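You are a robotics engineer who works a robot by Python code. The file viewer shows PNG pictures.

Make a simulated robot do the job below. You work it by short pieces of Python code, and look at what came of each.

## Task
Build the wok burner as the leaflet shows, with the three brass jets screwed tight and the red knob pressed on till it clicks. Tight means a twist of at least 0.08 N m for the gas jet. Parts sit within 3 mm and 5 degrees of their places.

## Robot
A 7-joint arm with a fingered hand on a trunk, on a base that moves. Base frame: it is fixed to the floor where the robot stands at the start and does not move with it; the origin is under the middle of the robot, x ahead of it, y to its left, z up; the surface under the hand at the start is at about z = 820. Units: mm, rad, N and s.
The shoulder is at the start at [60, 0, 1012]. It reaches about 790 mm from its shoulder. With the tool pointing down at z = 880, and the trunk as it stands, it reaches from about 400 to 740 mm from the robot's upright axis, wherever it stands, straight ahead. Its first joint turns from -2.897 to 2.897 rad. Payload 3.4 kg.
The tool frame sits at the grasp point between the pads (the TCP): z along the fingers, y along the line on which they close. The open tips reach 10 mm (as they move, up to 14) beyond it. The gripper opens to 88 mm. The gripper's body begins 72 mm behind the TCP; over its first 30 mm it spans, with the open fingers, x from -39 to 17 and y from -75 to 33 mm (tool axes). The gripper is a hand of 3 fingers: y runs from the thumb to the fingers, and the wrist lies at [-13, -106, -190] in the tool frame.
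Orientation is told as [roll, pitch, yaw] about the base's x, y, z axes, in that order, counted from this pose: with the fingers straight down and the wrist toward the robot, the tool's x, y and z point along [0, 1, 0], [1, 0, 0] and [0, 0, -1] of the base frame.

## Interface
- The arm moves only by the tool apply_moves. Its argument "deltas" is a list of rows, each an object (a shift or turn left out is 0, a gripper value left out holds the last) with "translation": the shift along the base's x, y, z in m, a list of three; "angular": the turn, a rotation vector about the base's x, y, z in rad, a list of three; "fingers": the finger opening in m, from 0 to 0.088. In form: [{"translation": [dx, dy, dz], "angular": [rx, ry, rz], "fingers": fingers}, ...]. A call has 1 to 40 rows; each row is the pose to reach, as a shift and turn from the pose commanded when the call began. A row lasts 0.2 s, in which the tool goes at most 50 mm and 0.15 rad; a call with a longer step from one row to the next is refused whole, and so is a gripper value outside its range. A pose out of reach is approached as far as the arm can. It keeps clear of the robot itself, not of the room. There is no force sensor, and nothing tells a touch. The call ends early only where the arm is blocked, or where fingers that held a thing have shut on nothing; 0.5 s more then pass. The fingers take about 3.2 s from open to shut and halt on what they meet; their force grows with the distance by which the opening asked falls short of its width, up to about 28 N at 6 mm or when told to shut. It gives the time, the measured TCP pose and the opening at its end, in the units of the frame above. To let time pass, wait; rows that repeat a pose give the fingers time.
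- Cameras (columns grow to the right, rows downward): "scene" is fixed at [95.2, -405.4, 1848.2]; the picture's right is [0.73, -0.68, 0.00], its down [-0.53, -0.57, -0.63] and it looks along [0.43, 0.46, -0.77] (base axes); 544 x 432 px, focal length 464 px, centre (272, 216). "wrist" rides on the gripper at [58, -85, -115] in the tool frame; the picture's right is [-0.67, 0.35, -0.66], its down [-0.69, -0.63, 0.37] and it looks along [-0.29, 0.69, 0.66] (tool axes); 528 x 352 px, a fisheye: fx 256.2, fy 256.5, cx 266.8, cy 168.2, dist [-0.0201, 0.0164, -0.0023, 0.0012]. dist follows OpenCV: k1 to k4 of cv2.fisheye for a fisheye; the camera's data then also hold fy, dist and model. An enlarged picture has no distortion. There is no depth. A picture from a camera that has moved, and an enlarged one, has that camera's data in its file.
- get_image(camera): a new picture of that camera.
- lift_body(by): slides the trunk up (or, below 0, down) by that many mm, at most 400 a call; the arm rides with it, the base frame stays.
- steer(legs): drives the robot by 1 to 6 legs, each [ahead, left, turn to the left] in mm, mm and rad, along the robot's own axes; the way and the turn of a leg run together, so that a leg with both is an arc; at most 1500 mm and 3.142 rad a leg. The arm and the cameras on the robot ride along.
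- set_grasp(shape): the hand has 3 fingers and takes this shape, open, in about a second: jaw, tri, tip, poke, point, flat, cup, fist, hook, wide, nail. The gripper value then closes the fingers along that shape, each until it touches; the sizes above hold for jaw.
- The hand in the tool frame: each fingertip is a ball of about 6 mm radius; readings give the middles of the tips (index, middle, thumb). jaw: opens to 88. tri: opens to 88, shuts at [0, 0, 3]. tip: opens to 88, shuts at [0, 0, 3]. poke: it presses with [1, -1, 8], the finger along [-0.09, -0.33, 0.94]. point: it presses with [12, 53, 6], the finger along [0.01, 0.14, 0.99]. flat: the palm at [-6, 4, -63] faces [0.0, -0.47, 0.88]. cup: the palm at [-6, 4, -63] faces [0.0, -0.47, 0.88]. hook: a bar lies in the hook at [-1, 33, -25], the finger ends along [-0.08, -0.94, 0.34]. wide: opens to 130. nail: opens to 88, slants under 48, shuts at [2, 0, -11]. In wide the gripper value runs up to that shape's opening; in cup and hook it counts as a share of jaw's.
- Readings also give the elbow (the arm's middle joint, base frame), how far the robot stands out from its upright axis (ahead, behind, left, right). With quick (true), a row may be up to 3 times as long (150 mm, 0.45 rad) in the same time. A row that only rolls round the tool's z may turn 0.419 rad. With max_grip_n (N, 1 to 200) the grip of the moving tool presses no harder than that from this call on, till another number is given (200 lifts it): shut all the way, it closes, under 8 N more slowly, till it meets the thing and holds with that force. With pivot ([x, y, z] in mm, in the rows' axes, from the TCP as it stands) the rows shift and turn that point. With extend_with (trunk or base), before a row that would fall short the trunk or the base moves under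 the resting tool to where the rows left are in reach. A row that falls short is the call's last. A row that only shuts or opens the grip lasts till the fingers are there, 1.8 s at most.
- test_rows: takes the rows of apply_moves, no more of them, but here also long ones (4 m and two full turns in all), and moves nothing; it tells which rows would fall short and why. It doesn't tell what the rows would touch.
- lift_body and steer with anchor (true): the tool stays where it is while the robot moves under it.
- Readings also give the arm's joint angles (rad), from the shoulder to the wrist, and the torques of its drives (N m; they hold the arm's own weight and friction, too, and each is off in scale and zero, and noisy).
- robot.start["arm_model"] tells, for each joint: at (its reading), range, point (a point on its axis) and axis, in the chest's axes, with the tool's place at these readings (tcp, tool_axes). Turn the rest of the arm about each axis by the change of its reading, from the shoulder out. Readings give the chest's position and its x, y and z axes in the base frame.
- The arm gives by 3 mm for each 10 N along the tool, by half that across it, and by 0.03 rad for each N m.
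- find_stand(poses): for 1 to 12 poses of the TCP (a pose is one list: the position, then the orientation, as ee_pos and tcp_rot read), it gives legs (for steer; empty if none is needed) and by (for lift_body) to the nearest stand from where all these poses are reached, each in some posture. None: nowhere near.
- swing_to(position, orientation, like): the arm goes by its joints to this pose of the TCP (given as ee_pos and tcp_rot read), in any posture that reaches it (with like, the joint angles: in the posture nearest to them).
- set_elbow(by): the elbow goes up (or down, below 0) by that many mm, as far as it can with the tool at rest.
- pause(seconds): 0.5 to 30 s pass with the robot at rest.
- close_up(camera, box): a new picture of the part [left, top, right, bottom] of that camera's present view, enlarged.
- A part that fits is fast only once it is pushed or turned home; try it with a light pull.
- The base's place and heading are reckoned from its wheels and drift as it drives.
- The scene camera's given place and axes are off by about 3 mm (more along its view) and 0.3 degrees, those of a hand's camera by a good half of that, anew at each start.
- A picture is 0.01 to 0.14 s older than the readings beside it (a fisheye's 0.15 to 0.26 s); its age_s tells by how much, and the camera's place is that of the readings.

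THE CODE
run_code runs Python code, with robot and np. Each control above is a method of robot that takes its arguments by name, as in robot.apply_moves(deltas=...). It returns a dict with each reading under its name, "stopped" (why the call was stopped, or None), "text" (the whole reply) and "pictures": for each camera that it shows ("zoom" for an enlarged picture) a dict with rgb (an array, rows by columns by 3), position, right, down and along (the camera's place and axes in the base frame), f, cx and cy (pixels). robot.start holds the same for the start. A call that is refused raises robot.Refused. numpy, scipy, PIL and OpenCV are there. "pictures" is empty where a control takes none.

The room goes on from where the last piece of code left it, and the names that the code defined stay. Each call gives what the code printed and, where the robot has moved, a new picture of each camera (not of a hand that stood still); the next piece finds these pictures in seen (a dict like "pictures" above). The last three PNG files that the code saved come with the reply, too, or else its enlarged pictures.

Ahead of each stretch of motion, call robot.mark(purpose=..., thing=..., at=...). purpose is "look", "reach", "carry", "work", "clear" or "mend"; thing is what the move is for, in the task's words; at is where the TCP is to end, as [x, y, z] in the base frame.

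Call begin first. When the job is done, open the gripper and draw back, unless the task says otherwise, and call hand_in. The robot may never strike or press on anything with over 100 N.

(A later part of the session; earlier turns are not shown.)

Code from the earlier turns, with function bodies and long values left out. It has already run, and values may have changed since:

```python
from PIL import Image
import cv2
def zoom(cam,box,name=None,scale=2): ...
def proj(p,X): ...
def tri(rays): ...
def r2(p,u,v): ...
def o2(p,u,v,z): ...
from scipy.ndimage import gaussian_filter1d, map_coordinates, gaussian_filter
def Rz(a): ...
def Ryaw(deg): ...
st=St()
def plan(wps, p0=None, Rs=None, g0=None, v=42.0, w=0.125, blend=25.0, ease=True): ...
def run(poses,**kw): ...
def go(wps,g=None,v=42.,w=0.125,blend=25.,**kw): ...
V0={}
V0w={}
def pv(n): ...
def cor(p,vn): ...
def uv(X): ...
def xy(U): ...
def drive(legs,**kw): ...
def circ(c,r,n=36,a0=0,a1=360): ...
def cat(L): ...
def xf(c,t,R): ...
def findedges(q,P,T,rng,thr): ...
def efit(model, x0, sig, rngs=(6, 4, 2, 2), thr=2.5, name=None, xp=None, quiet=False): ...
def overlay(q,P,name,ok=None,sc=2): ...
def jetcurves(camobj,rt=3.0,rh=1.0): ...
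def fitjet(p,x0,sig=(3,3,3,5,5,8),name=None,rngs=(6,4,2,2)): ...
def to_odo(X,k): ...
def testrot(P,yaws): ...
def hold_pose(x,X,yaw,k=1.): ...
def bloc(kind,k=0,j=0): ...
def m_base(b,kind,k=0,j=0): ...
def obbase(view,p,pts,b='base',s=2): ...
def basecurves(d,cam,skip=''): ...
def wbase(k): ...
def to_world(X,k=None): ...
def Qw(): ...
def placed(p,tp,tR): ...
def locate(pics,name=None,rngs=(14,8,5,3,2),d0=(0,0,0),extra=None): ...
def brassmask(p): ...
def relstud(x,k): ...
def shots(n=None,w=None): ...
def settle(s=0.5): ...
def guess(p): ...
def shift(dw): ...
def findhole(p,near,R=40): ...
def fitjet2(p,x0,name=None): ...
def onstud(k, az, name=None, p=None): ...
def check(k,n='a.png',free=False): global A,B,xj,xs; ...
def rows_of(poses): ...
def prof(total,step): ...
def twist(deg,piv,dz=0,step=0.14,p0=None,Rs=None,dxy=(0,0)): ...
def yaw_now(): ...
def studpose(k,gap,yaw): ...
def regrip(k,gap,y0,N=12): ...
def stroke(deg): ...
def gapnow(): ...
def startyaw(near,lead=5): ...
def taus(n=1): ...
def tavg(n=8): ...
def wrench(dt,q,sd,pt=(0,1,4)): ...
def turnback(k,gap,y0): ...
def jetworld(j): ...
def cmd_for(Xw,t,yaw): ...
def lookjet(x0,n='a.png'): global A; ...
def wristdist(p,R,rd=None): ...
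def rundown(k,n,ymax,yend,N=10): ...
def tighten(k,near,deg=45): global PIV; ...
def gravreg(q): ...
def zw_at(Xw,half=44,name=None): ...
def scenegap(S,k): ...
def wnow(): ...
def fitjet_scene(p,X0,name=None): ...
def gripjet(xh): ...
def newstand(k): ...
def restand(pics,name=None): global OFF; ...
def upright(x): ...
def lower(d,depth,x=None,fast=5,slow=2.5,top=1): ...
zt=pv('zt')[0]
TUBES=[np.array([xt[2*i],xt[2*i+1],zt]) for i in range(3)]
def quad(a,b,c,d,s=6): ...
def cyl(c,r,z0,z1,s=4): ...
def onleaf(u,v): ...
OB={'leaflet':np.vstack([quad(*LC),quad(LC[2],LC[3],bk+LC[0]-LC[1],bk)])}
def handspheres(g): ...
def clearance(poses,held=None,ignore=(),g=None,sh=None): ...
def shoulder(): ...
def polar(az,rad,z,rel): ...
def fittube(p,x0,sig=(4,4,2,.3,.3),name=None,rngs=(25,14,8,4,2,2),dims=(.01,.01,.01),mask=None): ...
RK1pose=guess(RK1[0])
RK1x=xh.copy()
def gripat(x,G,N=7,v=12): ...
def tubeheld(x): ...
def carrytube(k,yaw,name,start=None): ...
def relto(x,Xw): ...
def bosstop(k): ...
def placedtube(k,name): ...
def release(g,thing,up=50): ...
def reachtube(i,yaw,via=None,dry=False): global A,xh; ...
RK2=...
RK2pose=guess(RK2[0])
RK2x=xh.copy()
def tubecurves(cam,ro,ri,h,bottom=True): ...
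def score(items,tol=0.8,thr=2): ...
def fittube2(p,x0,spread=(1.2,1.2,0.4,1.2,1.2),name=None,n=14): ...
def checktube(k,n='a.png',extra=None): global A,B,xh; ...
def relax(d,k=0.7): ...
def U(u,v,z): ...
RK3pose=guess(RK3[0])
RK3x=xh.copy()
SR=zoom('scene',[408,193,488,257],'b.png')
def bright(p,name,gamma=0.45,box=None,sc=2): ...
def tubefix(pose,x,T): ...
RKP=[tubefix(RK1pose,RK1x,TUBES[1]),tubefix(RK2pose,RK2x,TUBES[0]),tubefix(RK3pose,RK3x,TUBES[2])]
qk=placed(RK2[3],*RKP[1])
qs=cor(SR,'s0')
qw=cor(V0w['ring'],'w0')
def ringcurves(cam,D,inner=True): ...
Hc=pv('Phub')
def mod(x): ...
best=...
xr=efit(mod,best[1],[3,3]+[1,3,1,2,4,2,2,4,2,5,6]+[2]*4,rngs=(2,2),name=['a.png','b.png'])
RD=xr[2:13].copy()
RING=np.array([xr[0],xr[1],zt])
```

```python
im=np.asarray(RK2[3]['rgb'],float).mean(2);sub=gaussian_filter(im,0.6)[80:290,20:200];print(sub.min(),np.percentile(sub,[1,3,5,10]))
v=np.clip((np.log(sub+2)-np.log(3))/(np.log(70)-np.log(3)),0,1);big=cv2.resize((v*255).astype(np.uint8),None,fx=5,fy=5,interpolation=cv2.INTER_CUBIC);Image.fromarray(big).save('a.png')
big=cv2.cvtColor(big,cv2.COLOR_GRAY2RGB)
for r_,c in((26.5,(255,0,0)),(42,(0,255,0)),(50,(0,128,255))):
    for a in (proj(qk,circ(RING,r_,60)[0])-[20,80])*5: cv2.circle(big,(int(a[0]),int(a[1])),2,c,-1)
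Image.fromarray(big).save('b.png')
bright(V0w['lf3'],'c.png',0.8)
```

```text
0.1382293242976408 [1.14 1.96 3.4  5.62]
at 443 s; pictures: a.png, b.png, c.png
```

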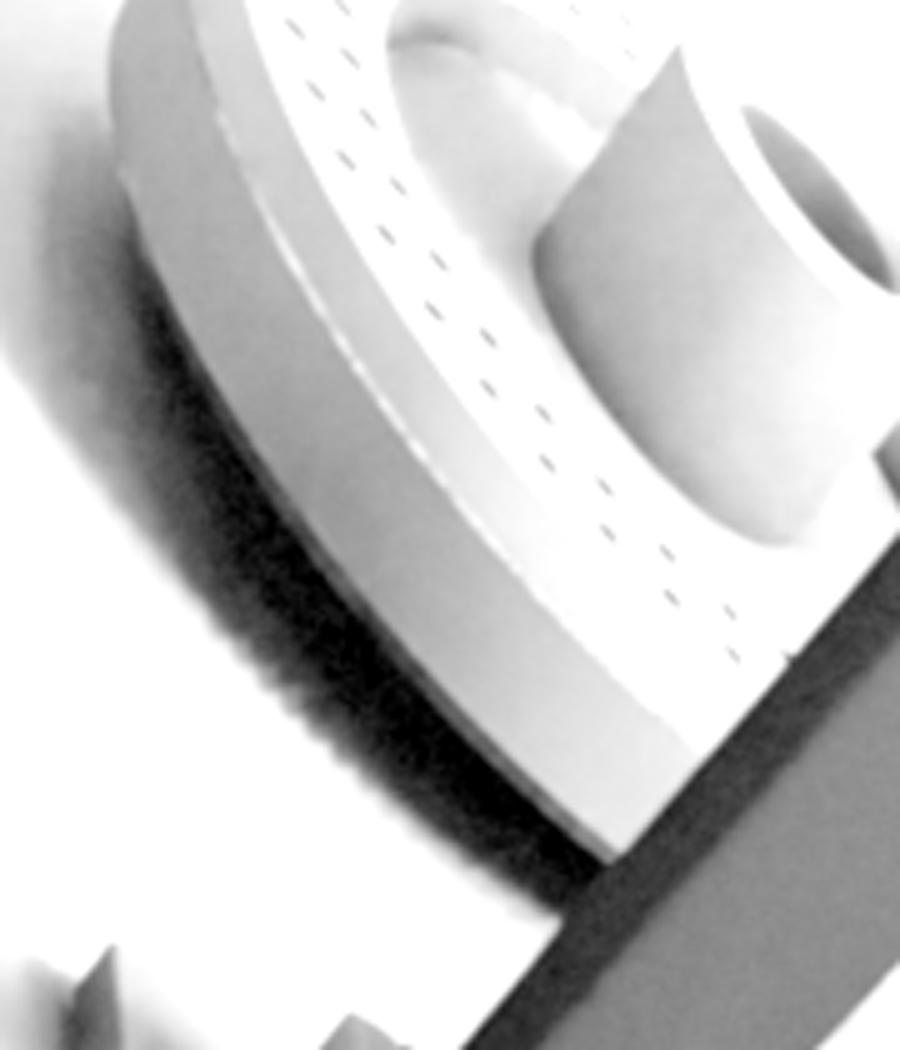

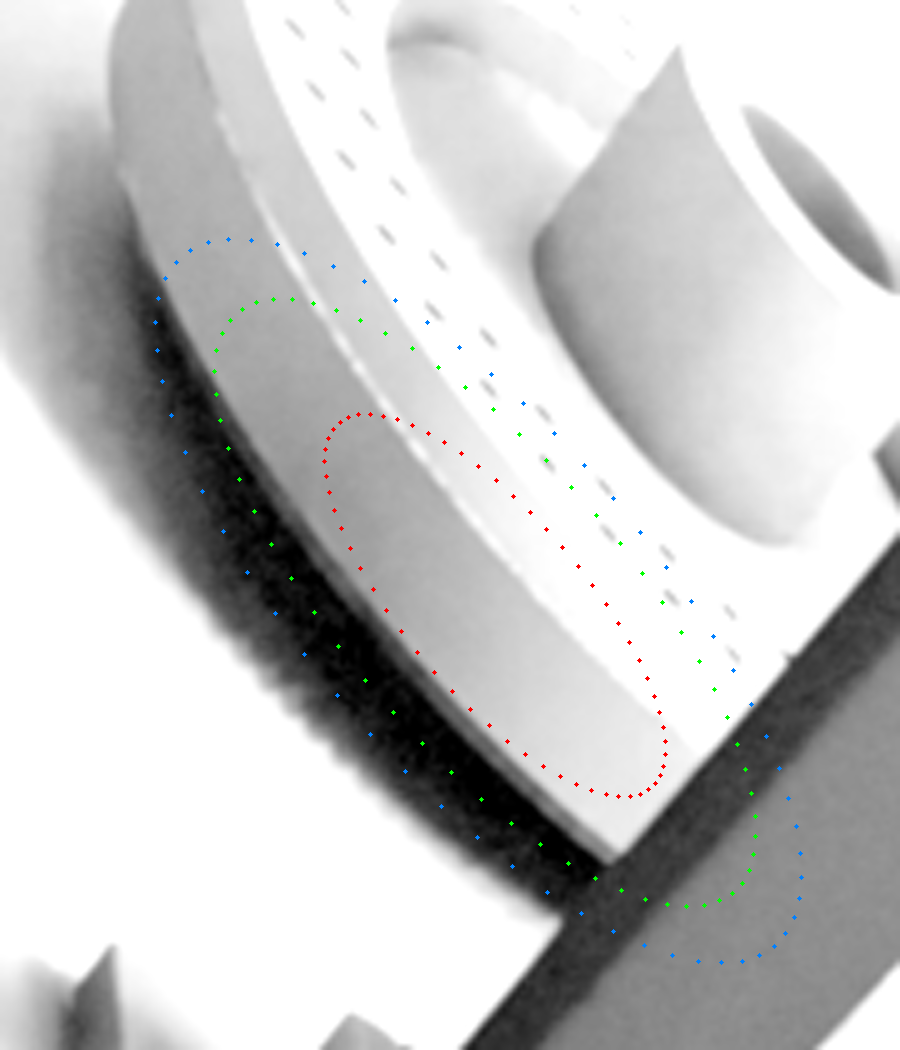

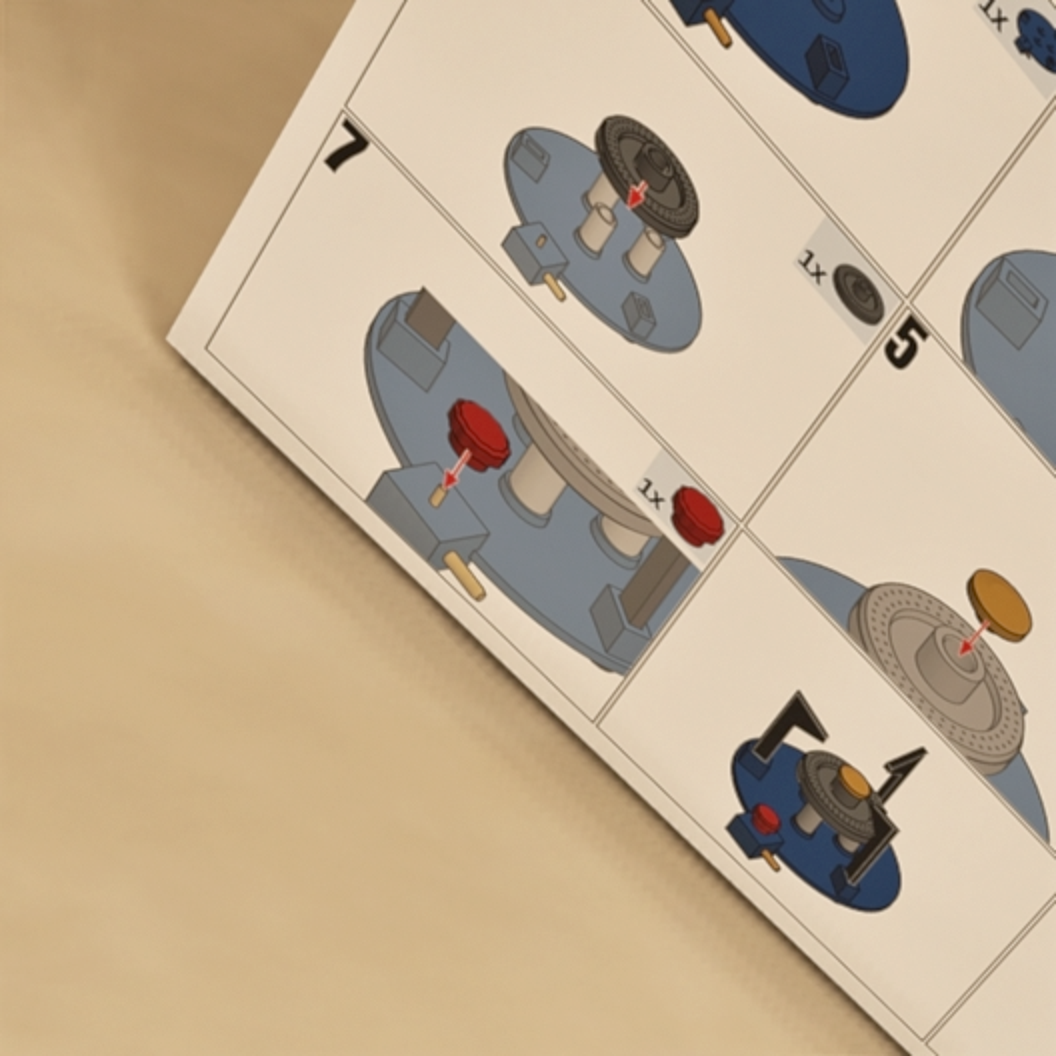

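```python
import inspect
r=robot.get_image(camera='scene');p=r['pictures']['scene']
Image.fromarray(np.asarray(p['rgb']).astype(np.uint8)).resize((1360,1080),Image.LANCZOS).save('a.png')
r=robot.get_image(camera='wrist');p=r['pictures']['wrist']
Image.fromarray(np.asarray(p['rgb']).astype(np.uint8)).resize((1056,704),Image.LANCZOS).save('b.png')
print(RD,RING,OB.keys(),V0.keys(),V0w.keys())
```

```text
[21.   59.12 13.87 17.57 27.59 45.87 64.93 38.16 67.78 31.9  17.93] [ 979.12 -146.31  818.12] dict_keys(['leaflet', 'sup1', 'sup2', 'sup3', 't3', 'burner', 'wall', 'tubeL', 'tubeR']) dict_keys(['jetA', 'jetB', 'base', 'cap', 't12', 't3', 'ring', 'sup', 'lf1', 'lf2', 'lf3']) dict_keys(['cap', 't12', 't3', 'ring', 'sup', 'lf1', 'lf2', 'lf3'])
at 443 s; pictures: a.png, b.png
```

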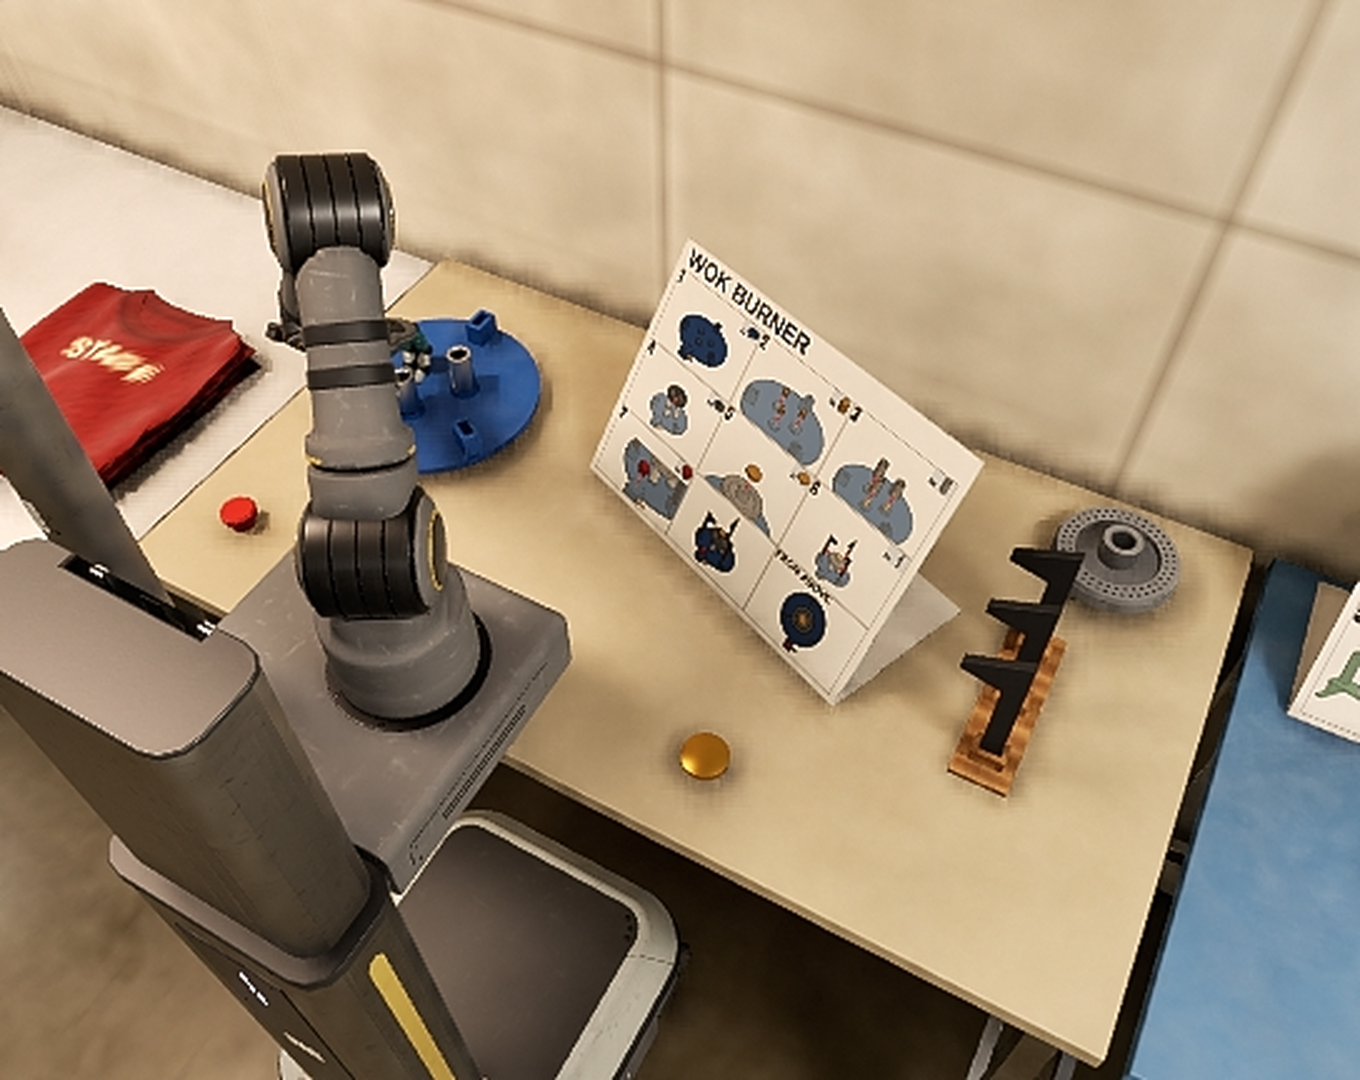

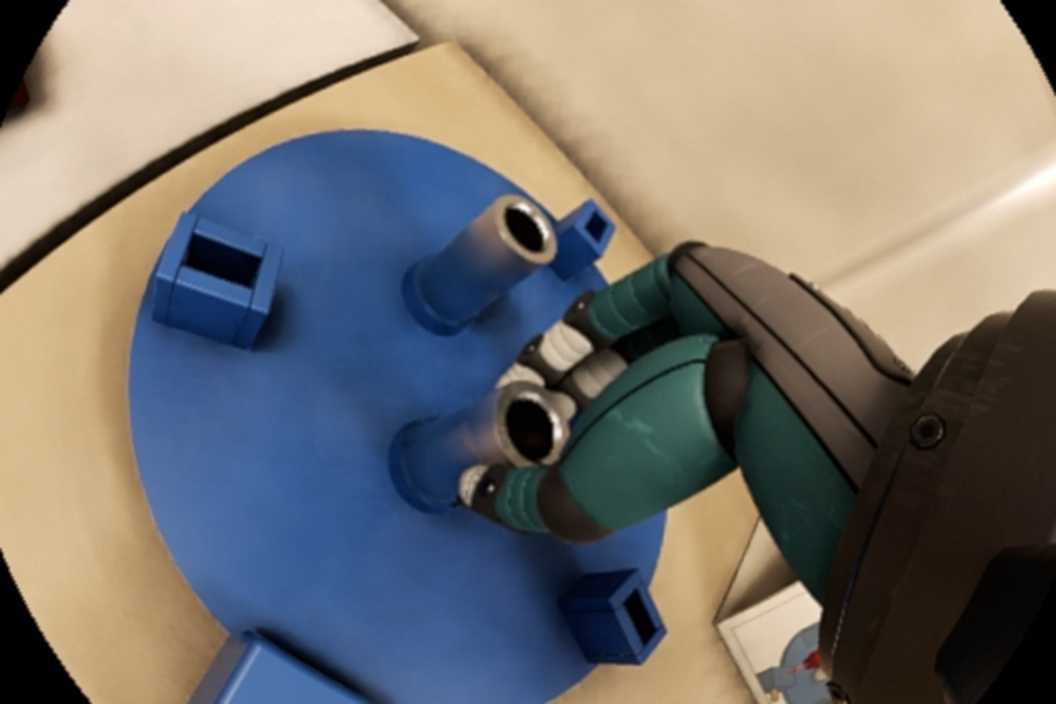

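```python
a=zoom('scene',[236,128,326,200],'a.png',2.5);b=zoom('scene',[266,185,356,257],'b.png',2.5);c=zoom('scene',[400,185,490,257],'c.png',2.5)
```

```text
at 443 s; pictures: a.png, b.png, c.png
```

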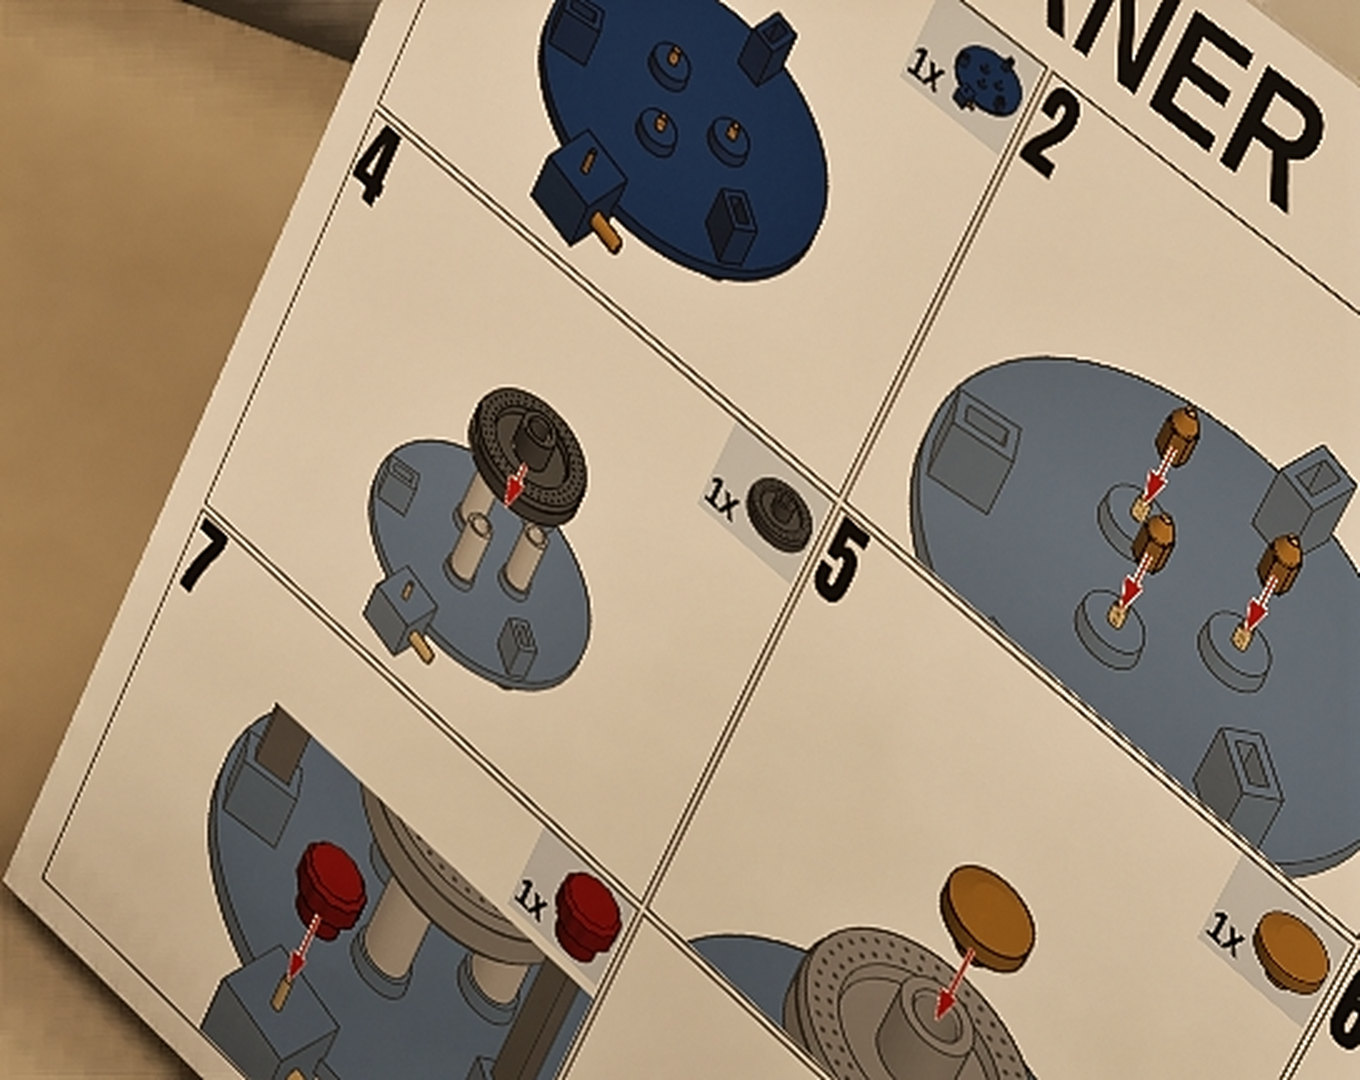

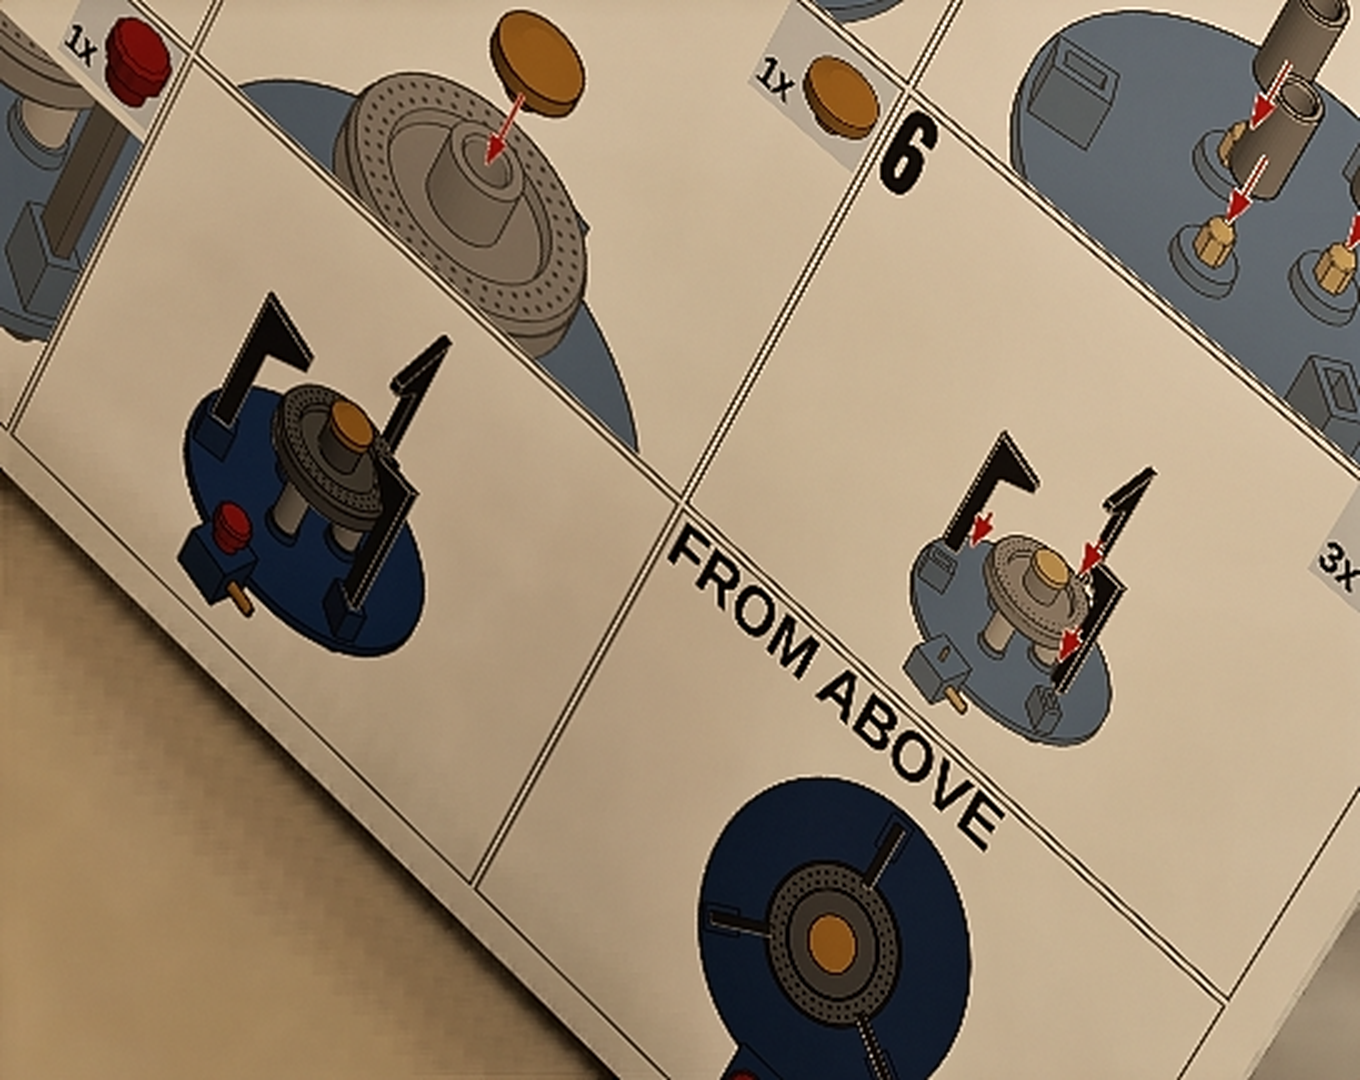

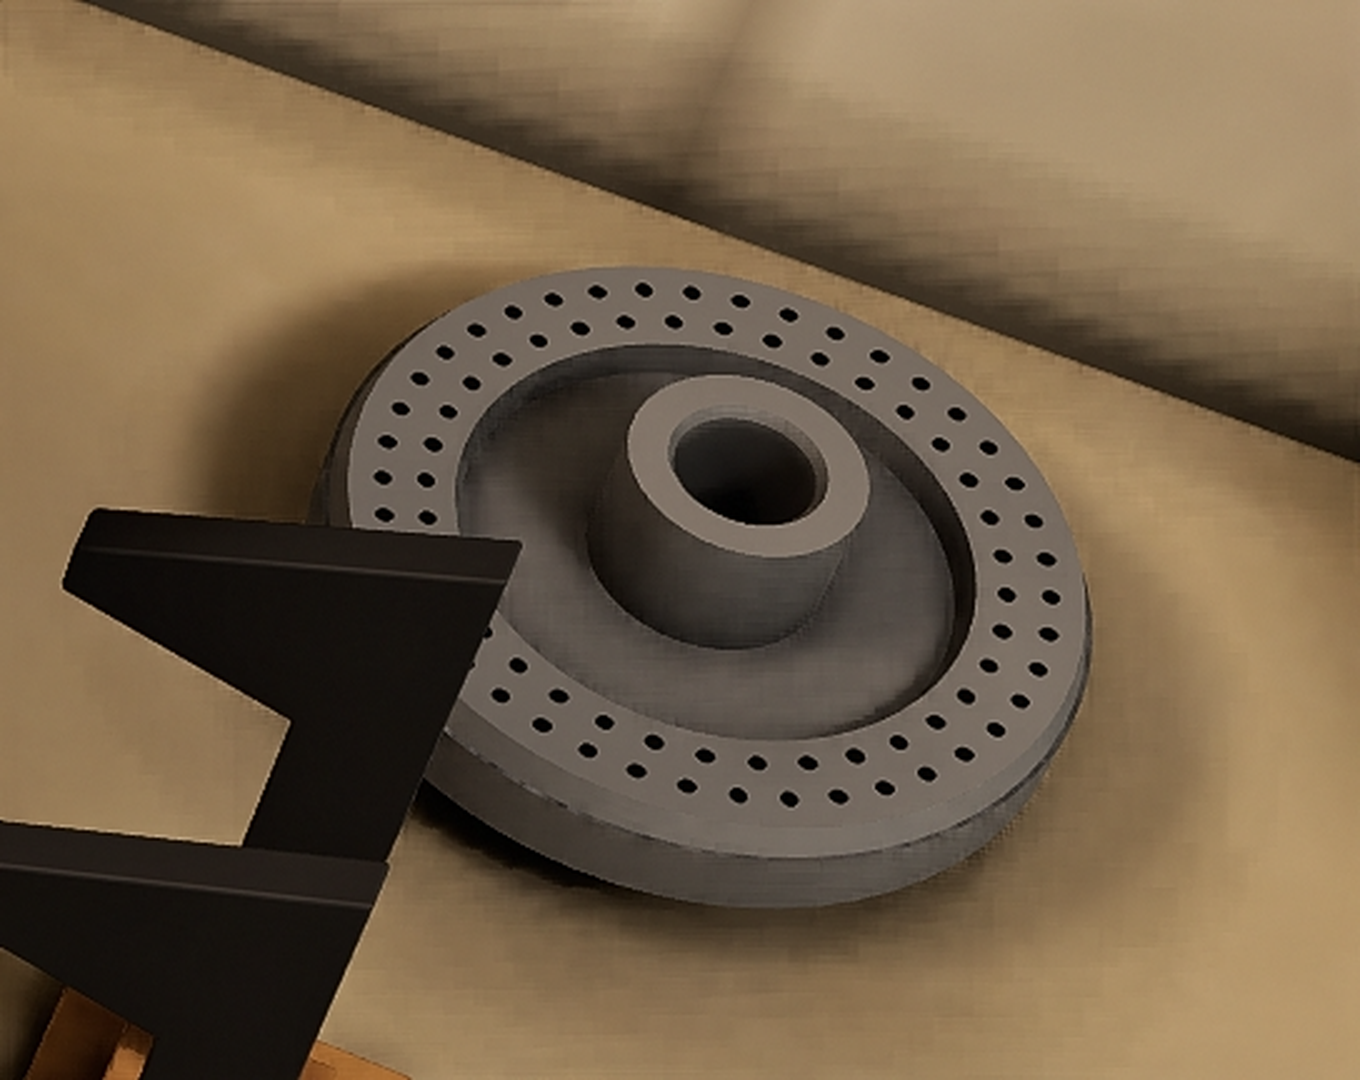

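```python
print(uv(shoulder()),uv(RING),uv(to_odo(RING,2)),pv('st2'))
for dv in(-200,-240,-280):
    sh=shoulder()+xy([0,dv,0])
    for y in(-20,-10,0,10,20):
        print(dv,y,end=' ');clearance([(to_odo(RING+[0,0,z],2),Ryaw(y+18.4),60) for z in(47,80,120,160,200,240,280)],sh=sh)
print(st.last['joint angles'],[ (np.round(j['range'],2)) for j in robot.start['arm_model']['joints']] if 'joints' in robot.start['arm_model'] else robot.start['arm_model'].keys())
```

```text
[ 359.99   87.39 1112.62] [ 882.91 -447.83  818.12] [ 879.84 -454.6   818.12] [-4.6   4.34  0.43]
-200 -20 rows 7 wrist dist 524 552 {'leaflet': (20, 0, 25), 'sup2': (67, 0, 23), 'sup3': (22, 0, 20)}
-200 -10 rows 7 wrist dist 533 561 {'leaflet': (28, 0, 25), 'sup2': (60, 0, 24), 'sup3': (25, 0, 20)}
-200 0 rows 7 wrist dist 545 573 {'leaflet': (37, 0, 25), 'sup2': (55, 0, 24), 'sup3': (28, 0, 21)}
-200 10 rows 7 wrist dist 560 587 {'leaflet': (45, 0, 25), 'sup2': (51, 0, 24), 'sup3': (17, 0, 21)}
-200 20 rows 7 wrist dist 577 603 {'leaflet': (43, 0, 26), 'sup1': (59, 0, 26), 'sup2': (40, 0, 25), 'sup3': (11, 0, 21)}
-240 -20 rows 7 wrist dist 500 530 {'leaflet': (29, 0, 25), 'sup2': (68, 0, 23), 'sup3': (22, 0, 20)}
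-240 -10 rows 7 wrist dist 509 538 {'leaflet': (38, 0, 25), 'sup2': (63, 0, 24), 'sup3': (25, 0, 20)}
-240 0 rows 7 wrist dist 520 549 {'leaflet': (47, 0, 25), 'sup2': (59, 0, 24), 'sup3': (28, 0, 21)}
-240 10 rows 7 wrist dist 535 562 {'leaflet': (55, 0, 25), 'sup2': (58, 0, 24), 'sup3': (17, 0, 21)}
-240 20 rows 7 wrist dist 551 578 {'leaflet': (60, 0, 26), 'sup2': (59, 0, 24), 'sup3': (11, 0, 21)}
-280 -20 rows 7 wrist dist 479 510 {'leaflet': (38, 0, 25), 'sup2': (69, 0, 23), 'sup3': (22, 0, 20)}
-280 -10 rows 7 wrist dist 487 517 {'leaflet': (48, 0, 25), 'sup2': (65, 0, 24), 'sup3': (25, 0, 20)}
-280 0 rows 7 wrist dist 497 527 {'leaflet': (57, 0, 25), 'sup2': (63, 0, 24), 'sup3': (28, 0, 21)}
-280 10 rows 7 wrist dist 511 540 {'leaflet': (66, 0, 25), 'sup2': (63, 0, 24), 'sup3': (17, 0, 21)}
-280 20 rows 7 wrist dist 526 555 {'sup2': (66, 0, 24), 'sup3': (11, 0, 21)}
[-0.539, 0.552, 0.347, 2.047, -1.532, 0.628, 2.14] dict_keys(['at', 'range', 'point', 'axis', 'slides', 'tcp', 'tool_axes'])
at 443 s; pictures: none, as the robot has not moved
```

```python
W=[(st.p+[0,0,75],None,50),(U(715,190,1128),Ryaw(22),None),(U(800,-190,1140),Ryaw(13.4),62)]
ps=plan(W,g0=42,blend=35);clearance(ps,ignore=('t3',));print(robot.test_rows(deltas=rows_of(ps))['text'])
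print(np.round([uv(p) for p,_,_ in ps[:5]]))
```

```text
rows 19 wrist dist 321 490 {'leaflet': (44, 14, 5), 'burner': (28, 0, 10), 'tubeL': (24, 0, 1), 'tubeR': (22, 0, 6)}
every row is in reach
fingertips at the last pose, as now bent (base frame): [[833.0, 73.0, 1137.0], [835.0, 58.0, 1137.0], [801.0, 59.0, 1137.0]]
[[ 705.  368.  902.]
 [ 705.  366.  929.]
 [ 706.  354.  966.]
 [ 708.  330.  996.]
 [ 709.  299. 1025.]]
at 443 s; pictures: scene, wrist
```

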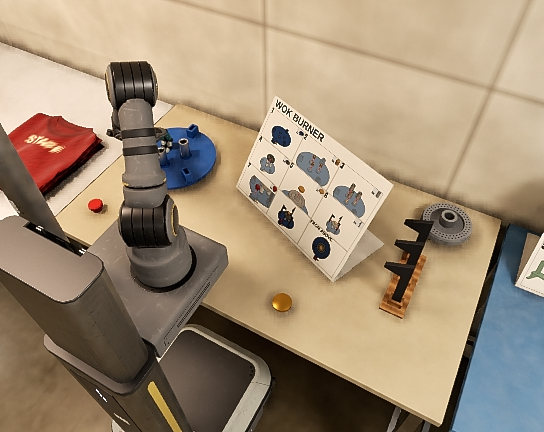

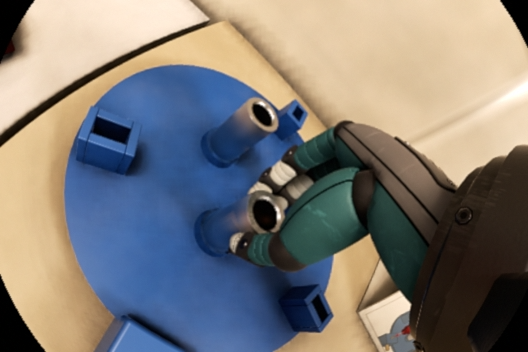

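```python
release(44,'steel tube');placedtube('F','t3')
robot.mark(purpose='reach',thing='burner ring',at=to_odo(RING+[0,0,47],2).tolist())
r=go(W,blend=35);print(r['elbow'] if 'elbow' in r else r.keys(),r['joint angles'])
```

```text
t 444.1 stop None pos [552.5, 571.4, 888.3] err [-0.45 -0.46  0.24] rpy [ 0.17 -1.15 17.93] rerr [ 0.04 -0.15 -0.06] g 43.7
   q [-0.541, 0.553, 0.346, 2.049, -1.536, 0.628, 2.143] tau [-0.06, -10.77, 0.22, -3.65, -0.25, 0.28, 0.09] tips [[5.2, 28.6, 3.7], [-9.7, 28.0, 3.9], [0.9, -29.1, 2.5]]
t 448.9 stop None pos [820.7, 62.6, 1142.7] err [ 0.77 -3.37  2.7 ] rpy [ 0.29 -0.23 13.41] rerr [ 0.33 -0.16  0.01] g 63.8
   q [0.192, 0.464, -0.726, 1.326, 0.84, 1.052, -0.988] tau [-0.46, -10.68, -2.18, -4.94, 0.25, -0.17, 0.14] tips [[5.6, 37.1, 3.4], [-8.7, 36.5, 3.3], [0.2, -37.0, 3.4]]
[453.0, 192.0, 1332.9] [0.192, 0.464, -0.726, 1.326, 0.84, 1.052, -0.988]
at 449 s; pictures: scene, wrist
```

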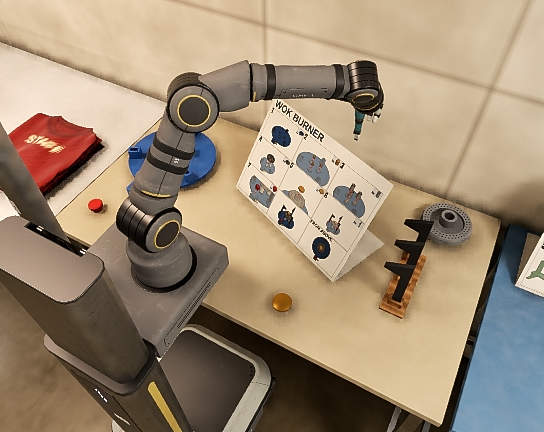

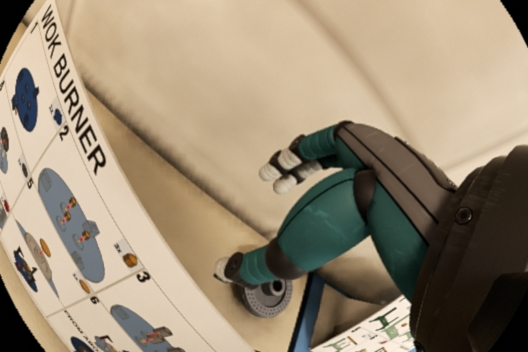

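```python
print(st.last['chest position'],st.last['robot x, y, heading']);B2=np.array(st.last['robot x, y, heading']);P2,R2=st.p.copy(),st.R.copy()
r=drive([[0,-260,0]]);print(r['text'][:600]);B3=np.array(r['robot x, y, heading'])
Q=Rz(B3[2]-B2[2]);print('carried cmd',np.r_[B3[:2],0]+Q@(P2-np.r_[B2[:2],0]),st.p)
newstand(3)
```

```text
[256.4, 177.1, 1111.1] [257.6, 179.8, 0.317]
t 451.0 stop None pos [902.4, -187.1, 1142.2] err [-0.21  0.47  0.18] rpy [ 0.23 -0.23 13.24] rerr [ 0.09 -0.02 -0.05] g 63.8
   q [0.19, 0.464, -0.724, 1.328, 0.838, 1.051, -0.988] tau [-0.03, -10.83, -2.27, -4.95, 0.32, -0.1, 0.09] tips [[5.6, 37.1, 3.4], [-8.7, 36.5, 3.3], [0.2, -37.0, 3.4]]
base uv [ 297.43 -174.48    0.  ] 17.647100090029355 tcp uv [ 797.29 -462.84 1142.02]
time_s: 451.0
ee_pos: [902.4, -187.1, 1142.2]
tcp_rot: [0.004, -0.004, 0.231]
gripper_width: 63.8
shape: jaw
fingertips: [[5.6, 37.1, 3.4], [-8.7, 36.5, 3.3], [0.2, -37.0, 3.4]]
joint angles: [0.19, 0.464, -0.724, 1.328, 0.838, 1.051, -0.988]
joint torques: [-0.03, -10.83, -2.27, -4.95, 0.32, -0.1, 0.09]
elbow: [533.6, -60.8, 1330.4]
trunk travel left (down, up): [-585.0, 5.0]
robot x, y, heading: [337.3, -71.7, 0.308]
stands out: [563.0, 272.0, 265.0, 338.0]
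chest position: [337.6, -74.0, 1111.8]
chest axes: [[0.9522, 0.3056, 0.0002], [-0.3056, 0.9522, 0.0001], [-0.0002, -0.0002, 1.0]]
carried cmd [ 898.59 -190.58 1140.  ] [ 902.61 -187.57 1142.02]
at 451 s; pictures: scene, wrist
```

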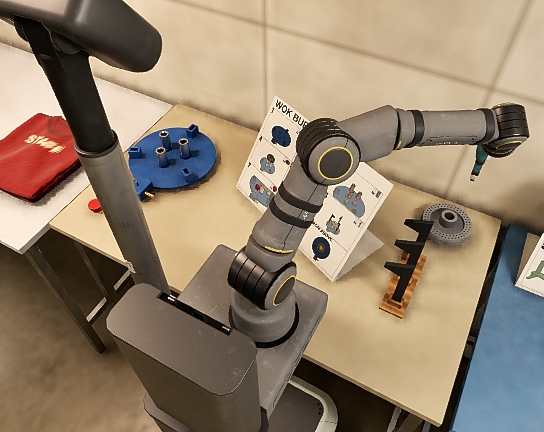

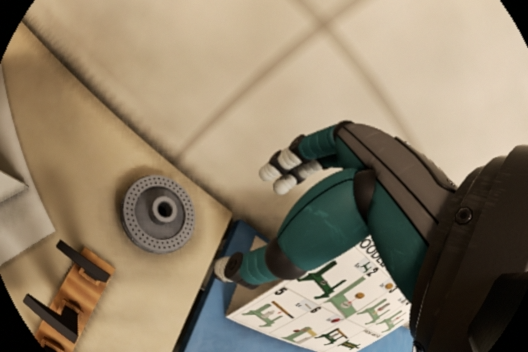

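```python
settle()
RG1=zoom('wrist',[95,170,227,258]);RK4=[zoom('wrist',[5,235,137,345],'c.png')];RK4rd=st.last
tp,tR=guess(RG1);RG1pose=(tp,tR)
q=placed(RG1,tp,tR)
def ringmod(q,D=None): return lambda x:[(q,*xf(ringcurves(q['position']-x[:3],RD if D is None else D),x[:3],np.eye(3)))]
x=efit(ringmod(q),RING,[8,8,3],rngs=(20,12,6,3,2),name='a.png');print(x-RING)
zb=zoom('scene',[130,115,220,187],'b.png',2.5)
```

```text
fit [ 980.57 -146.09  817.57] +- [0.05 0.03 0.14] n 391 med px 0.12
[ 1.44  0.21 -0.55]
at 452 s; pictures: scene, wrist, c.png, a.png, b.png
```

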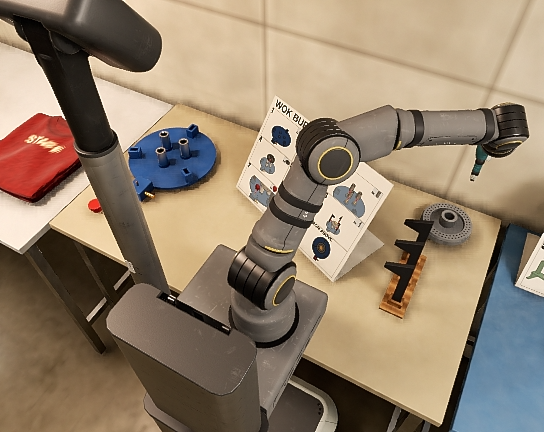

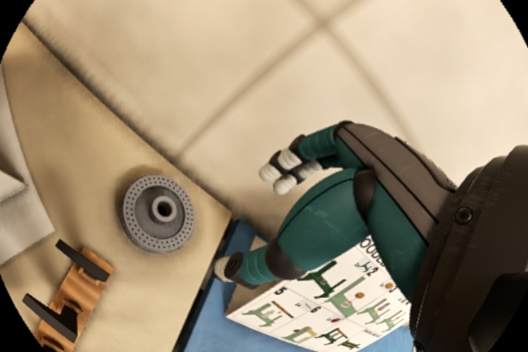

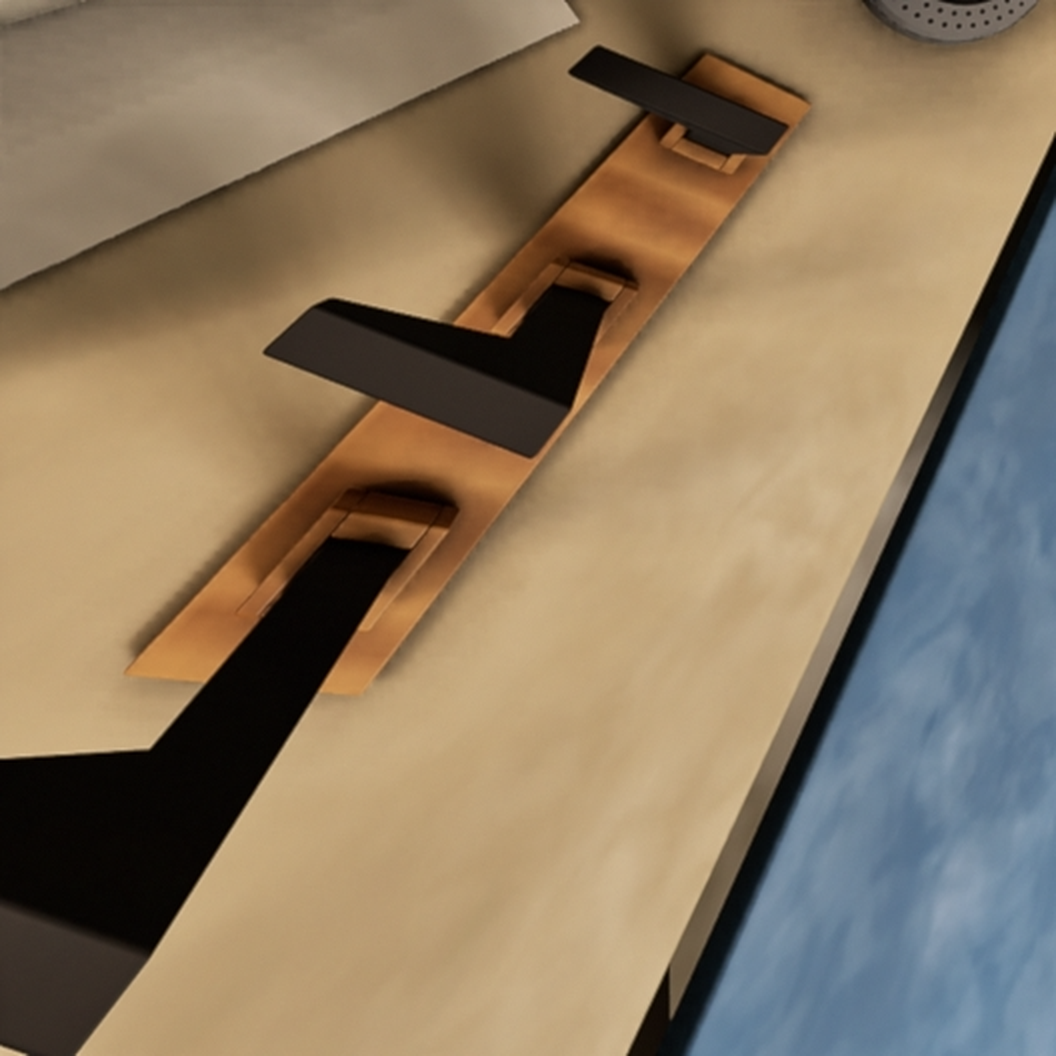

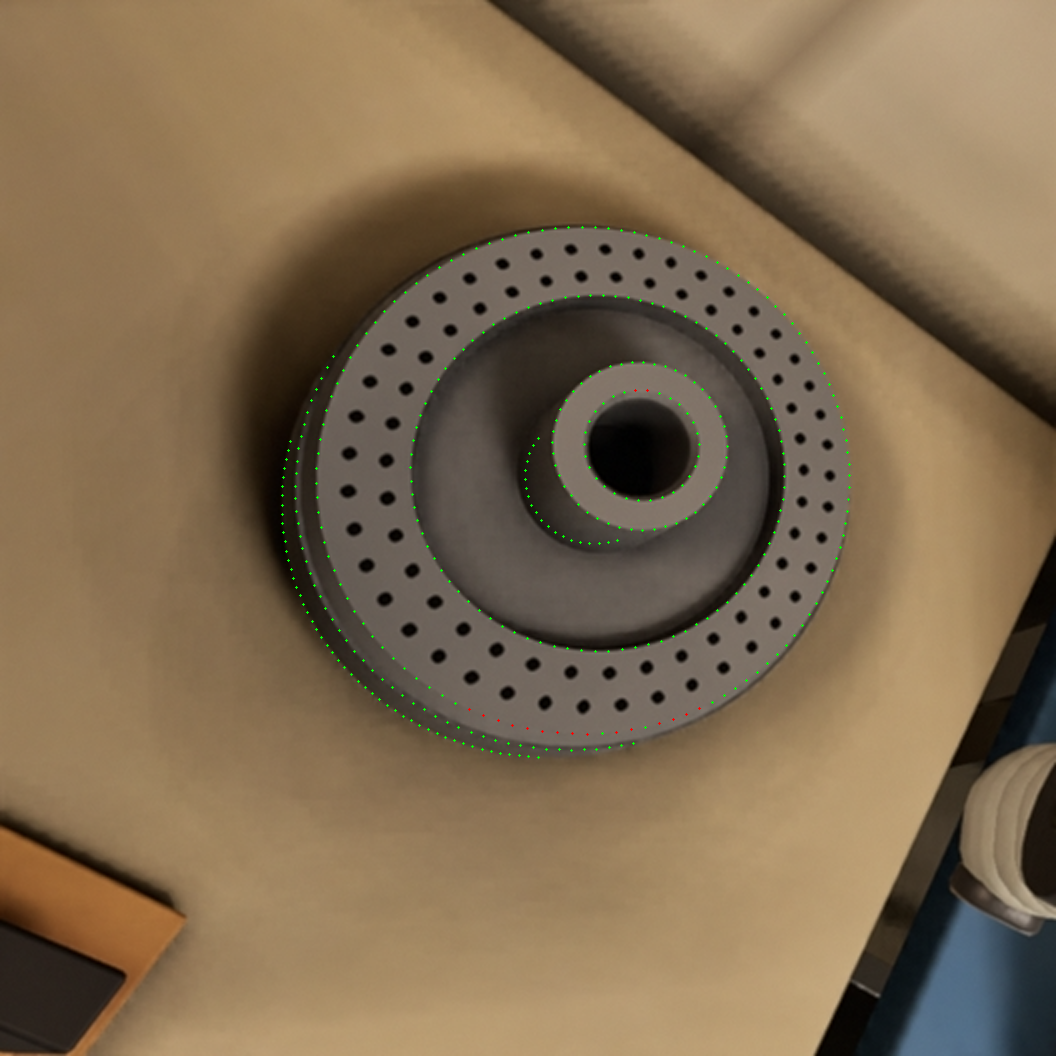

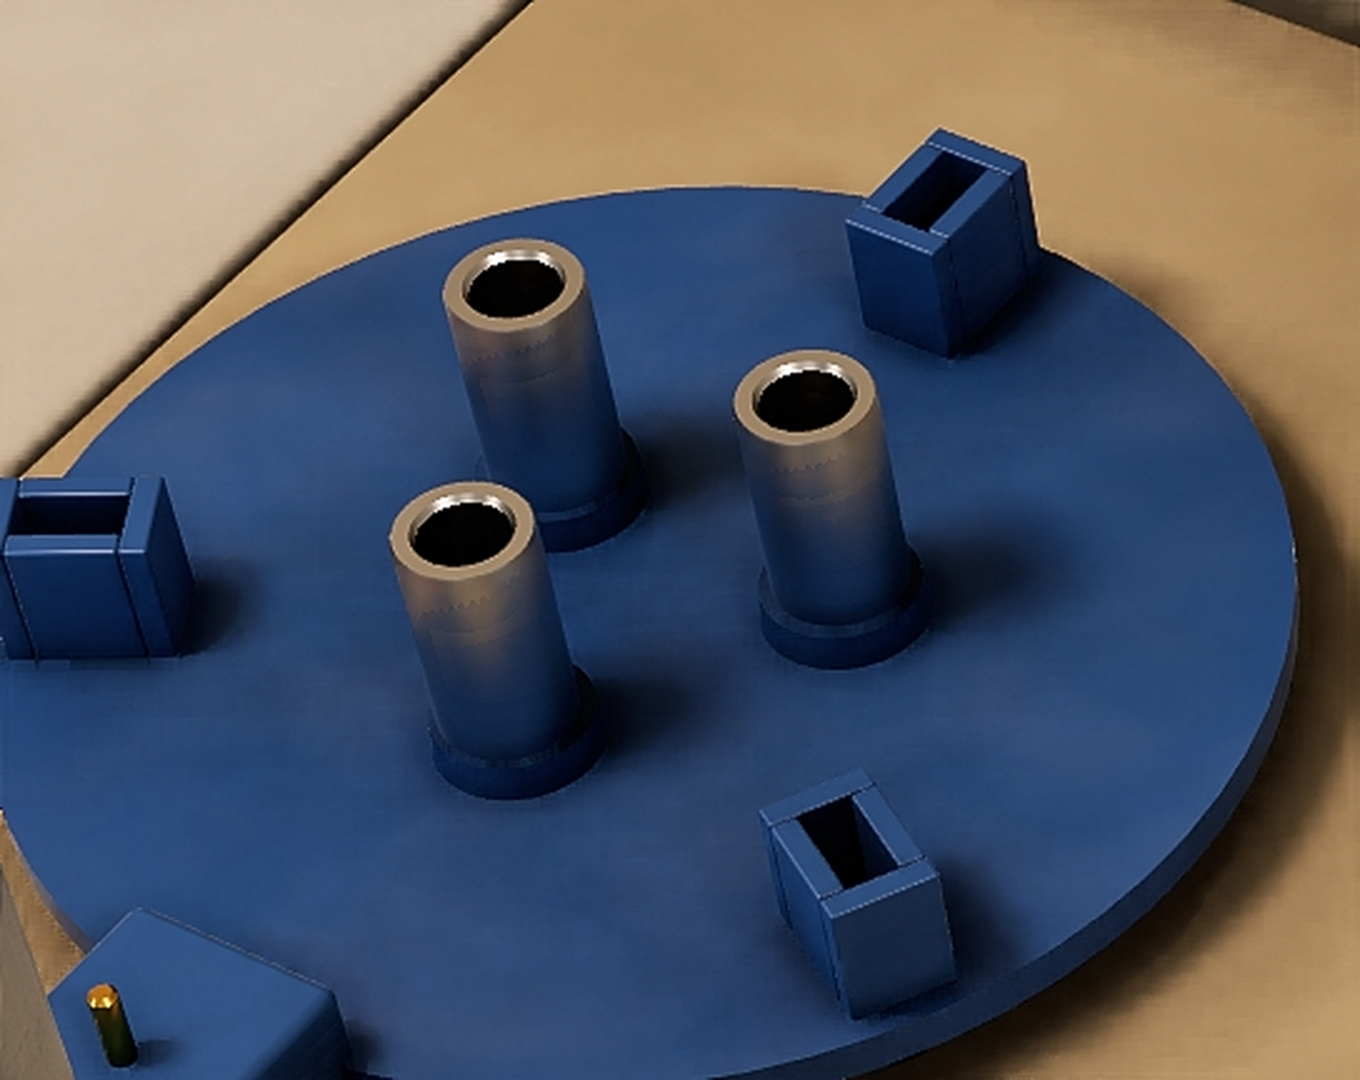

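```python
qs=cor(zb,'s0');TT={}
for k in 'FLR':
    TT[k]=efit(lambda x:[(qs,*cat([circ([x[0],x[1],897.6],x[2],40),circ([x[0],x[1],897.6],x[3],30)]))],[*bosstop(k)[:2],14.4,10.3],[3,3,1,1],quiet=True);print(k,TT[k][:2]-bosstop(k)[:2],TT[k][2:])
pv('st3')[:2]-=(x-RING)[:2];RK4pose=(RG1pose[0]-(x-RING),RG1pose[1]);print(pv('st3'))
p,R=cmd_for(RING+[0,0,59.1+24],[-.5,0,0],13.4)
W=[(p+xy([-10,0,80]),R,None),(p,R,None)];ps=plan(W,v=36);clearance(ps);print(robot.test_rows(deltas=rows_of(ps))['text'])
r=run(ps);r=settle();print(uv(r['elbow']))
RG2=zoom('wrist',[110,110,350,350],'a.png')
```

```text
F [-0.96  0.18] [14.13 10.53]
L [ 0.04 -0.02] [14.19 10.52]
R [0.5  0.65] [14.12 10.53]
[-6.04  4.12  0.43]
rows 10 wrist dist 487 503 {'leaflet': (61, 9, 25), 'sup3': (51, 9, 21)}
every row is in reach
fingertips at the last pose, as now bent (base frame): [[1014.0, -139.0, 899.0], [1017.0, -152.0, 900.0], [943.0, -160.0, 900.0]]
t 454.1 stop None pos [977.4, -151.8, 901.7] err [-1.78  0.61 -1.22] rpy [ 0.23 -0.23 13.24] rerr [ 0.28 -0.17 -0.16] g 64.0
   q [0.311, 0.965, -0.435, 1.265, 1.183, 0.63, -1.271] tau [0.1, -14.8, -2.26, -4.39, 0.33, -0.08, 0.06] tips [[5.6, 37.1, 3.4], [-8.7, 36.5, 3.3], [0.2, -37.0, 3.4]]
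[ 573.18 -263.98 1235.4 ]
at 455 s; pictures: scene, wrist, a.png
```

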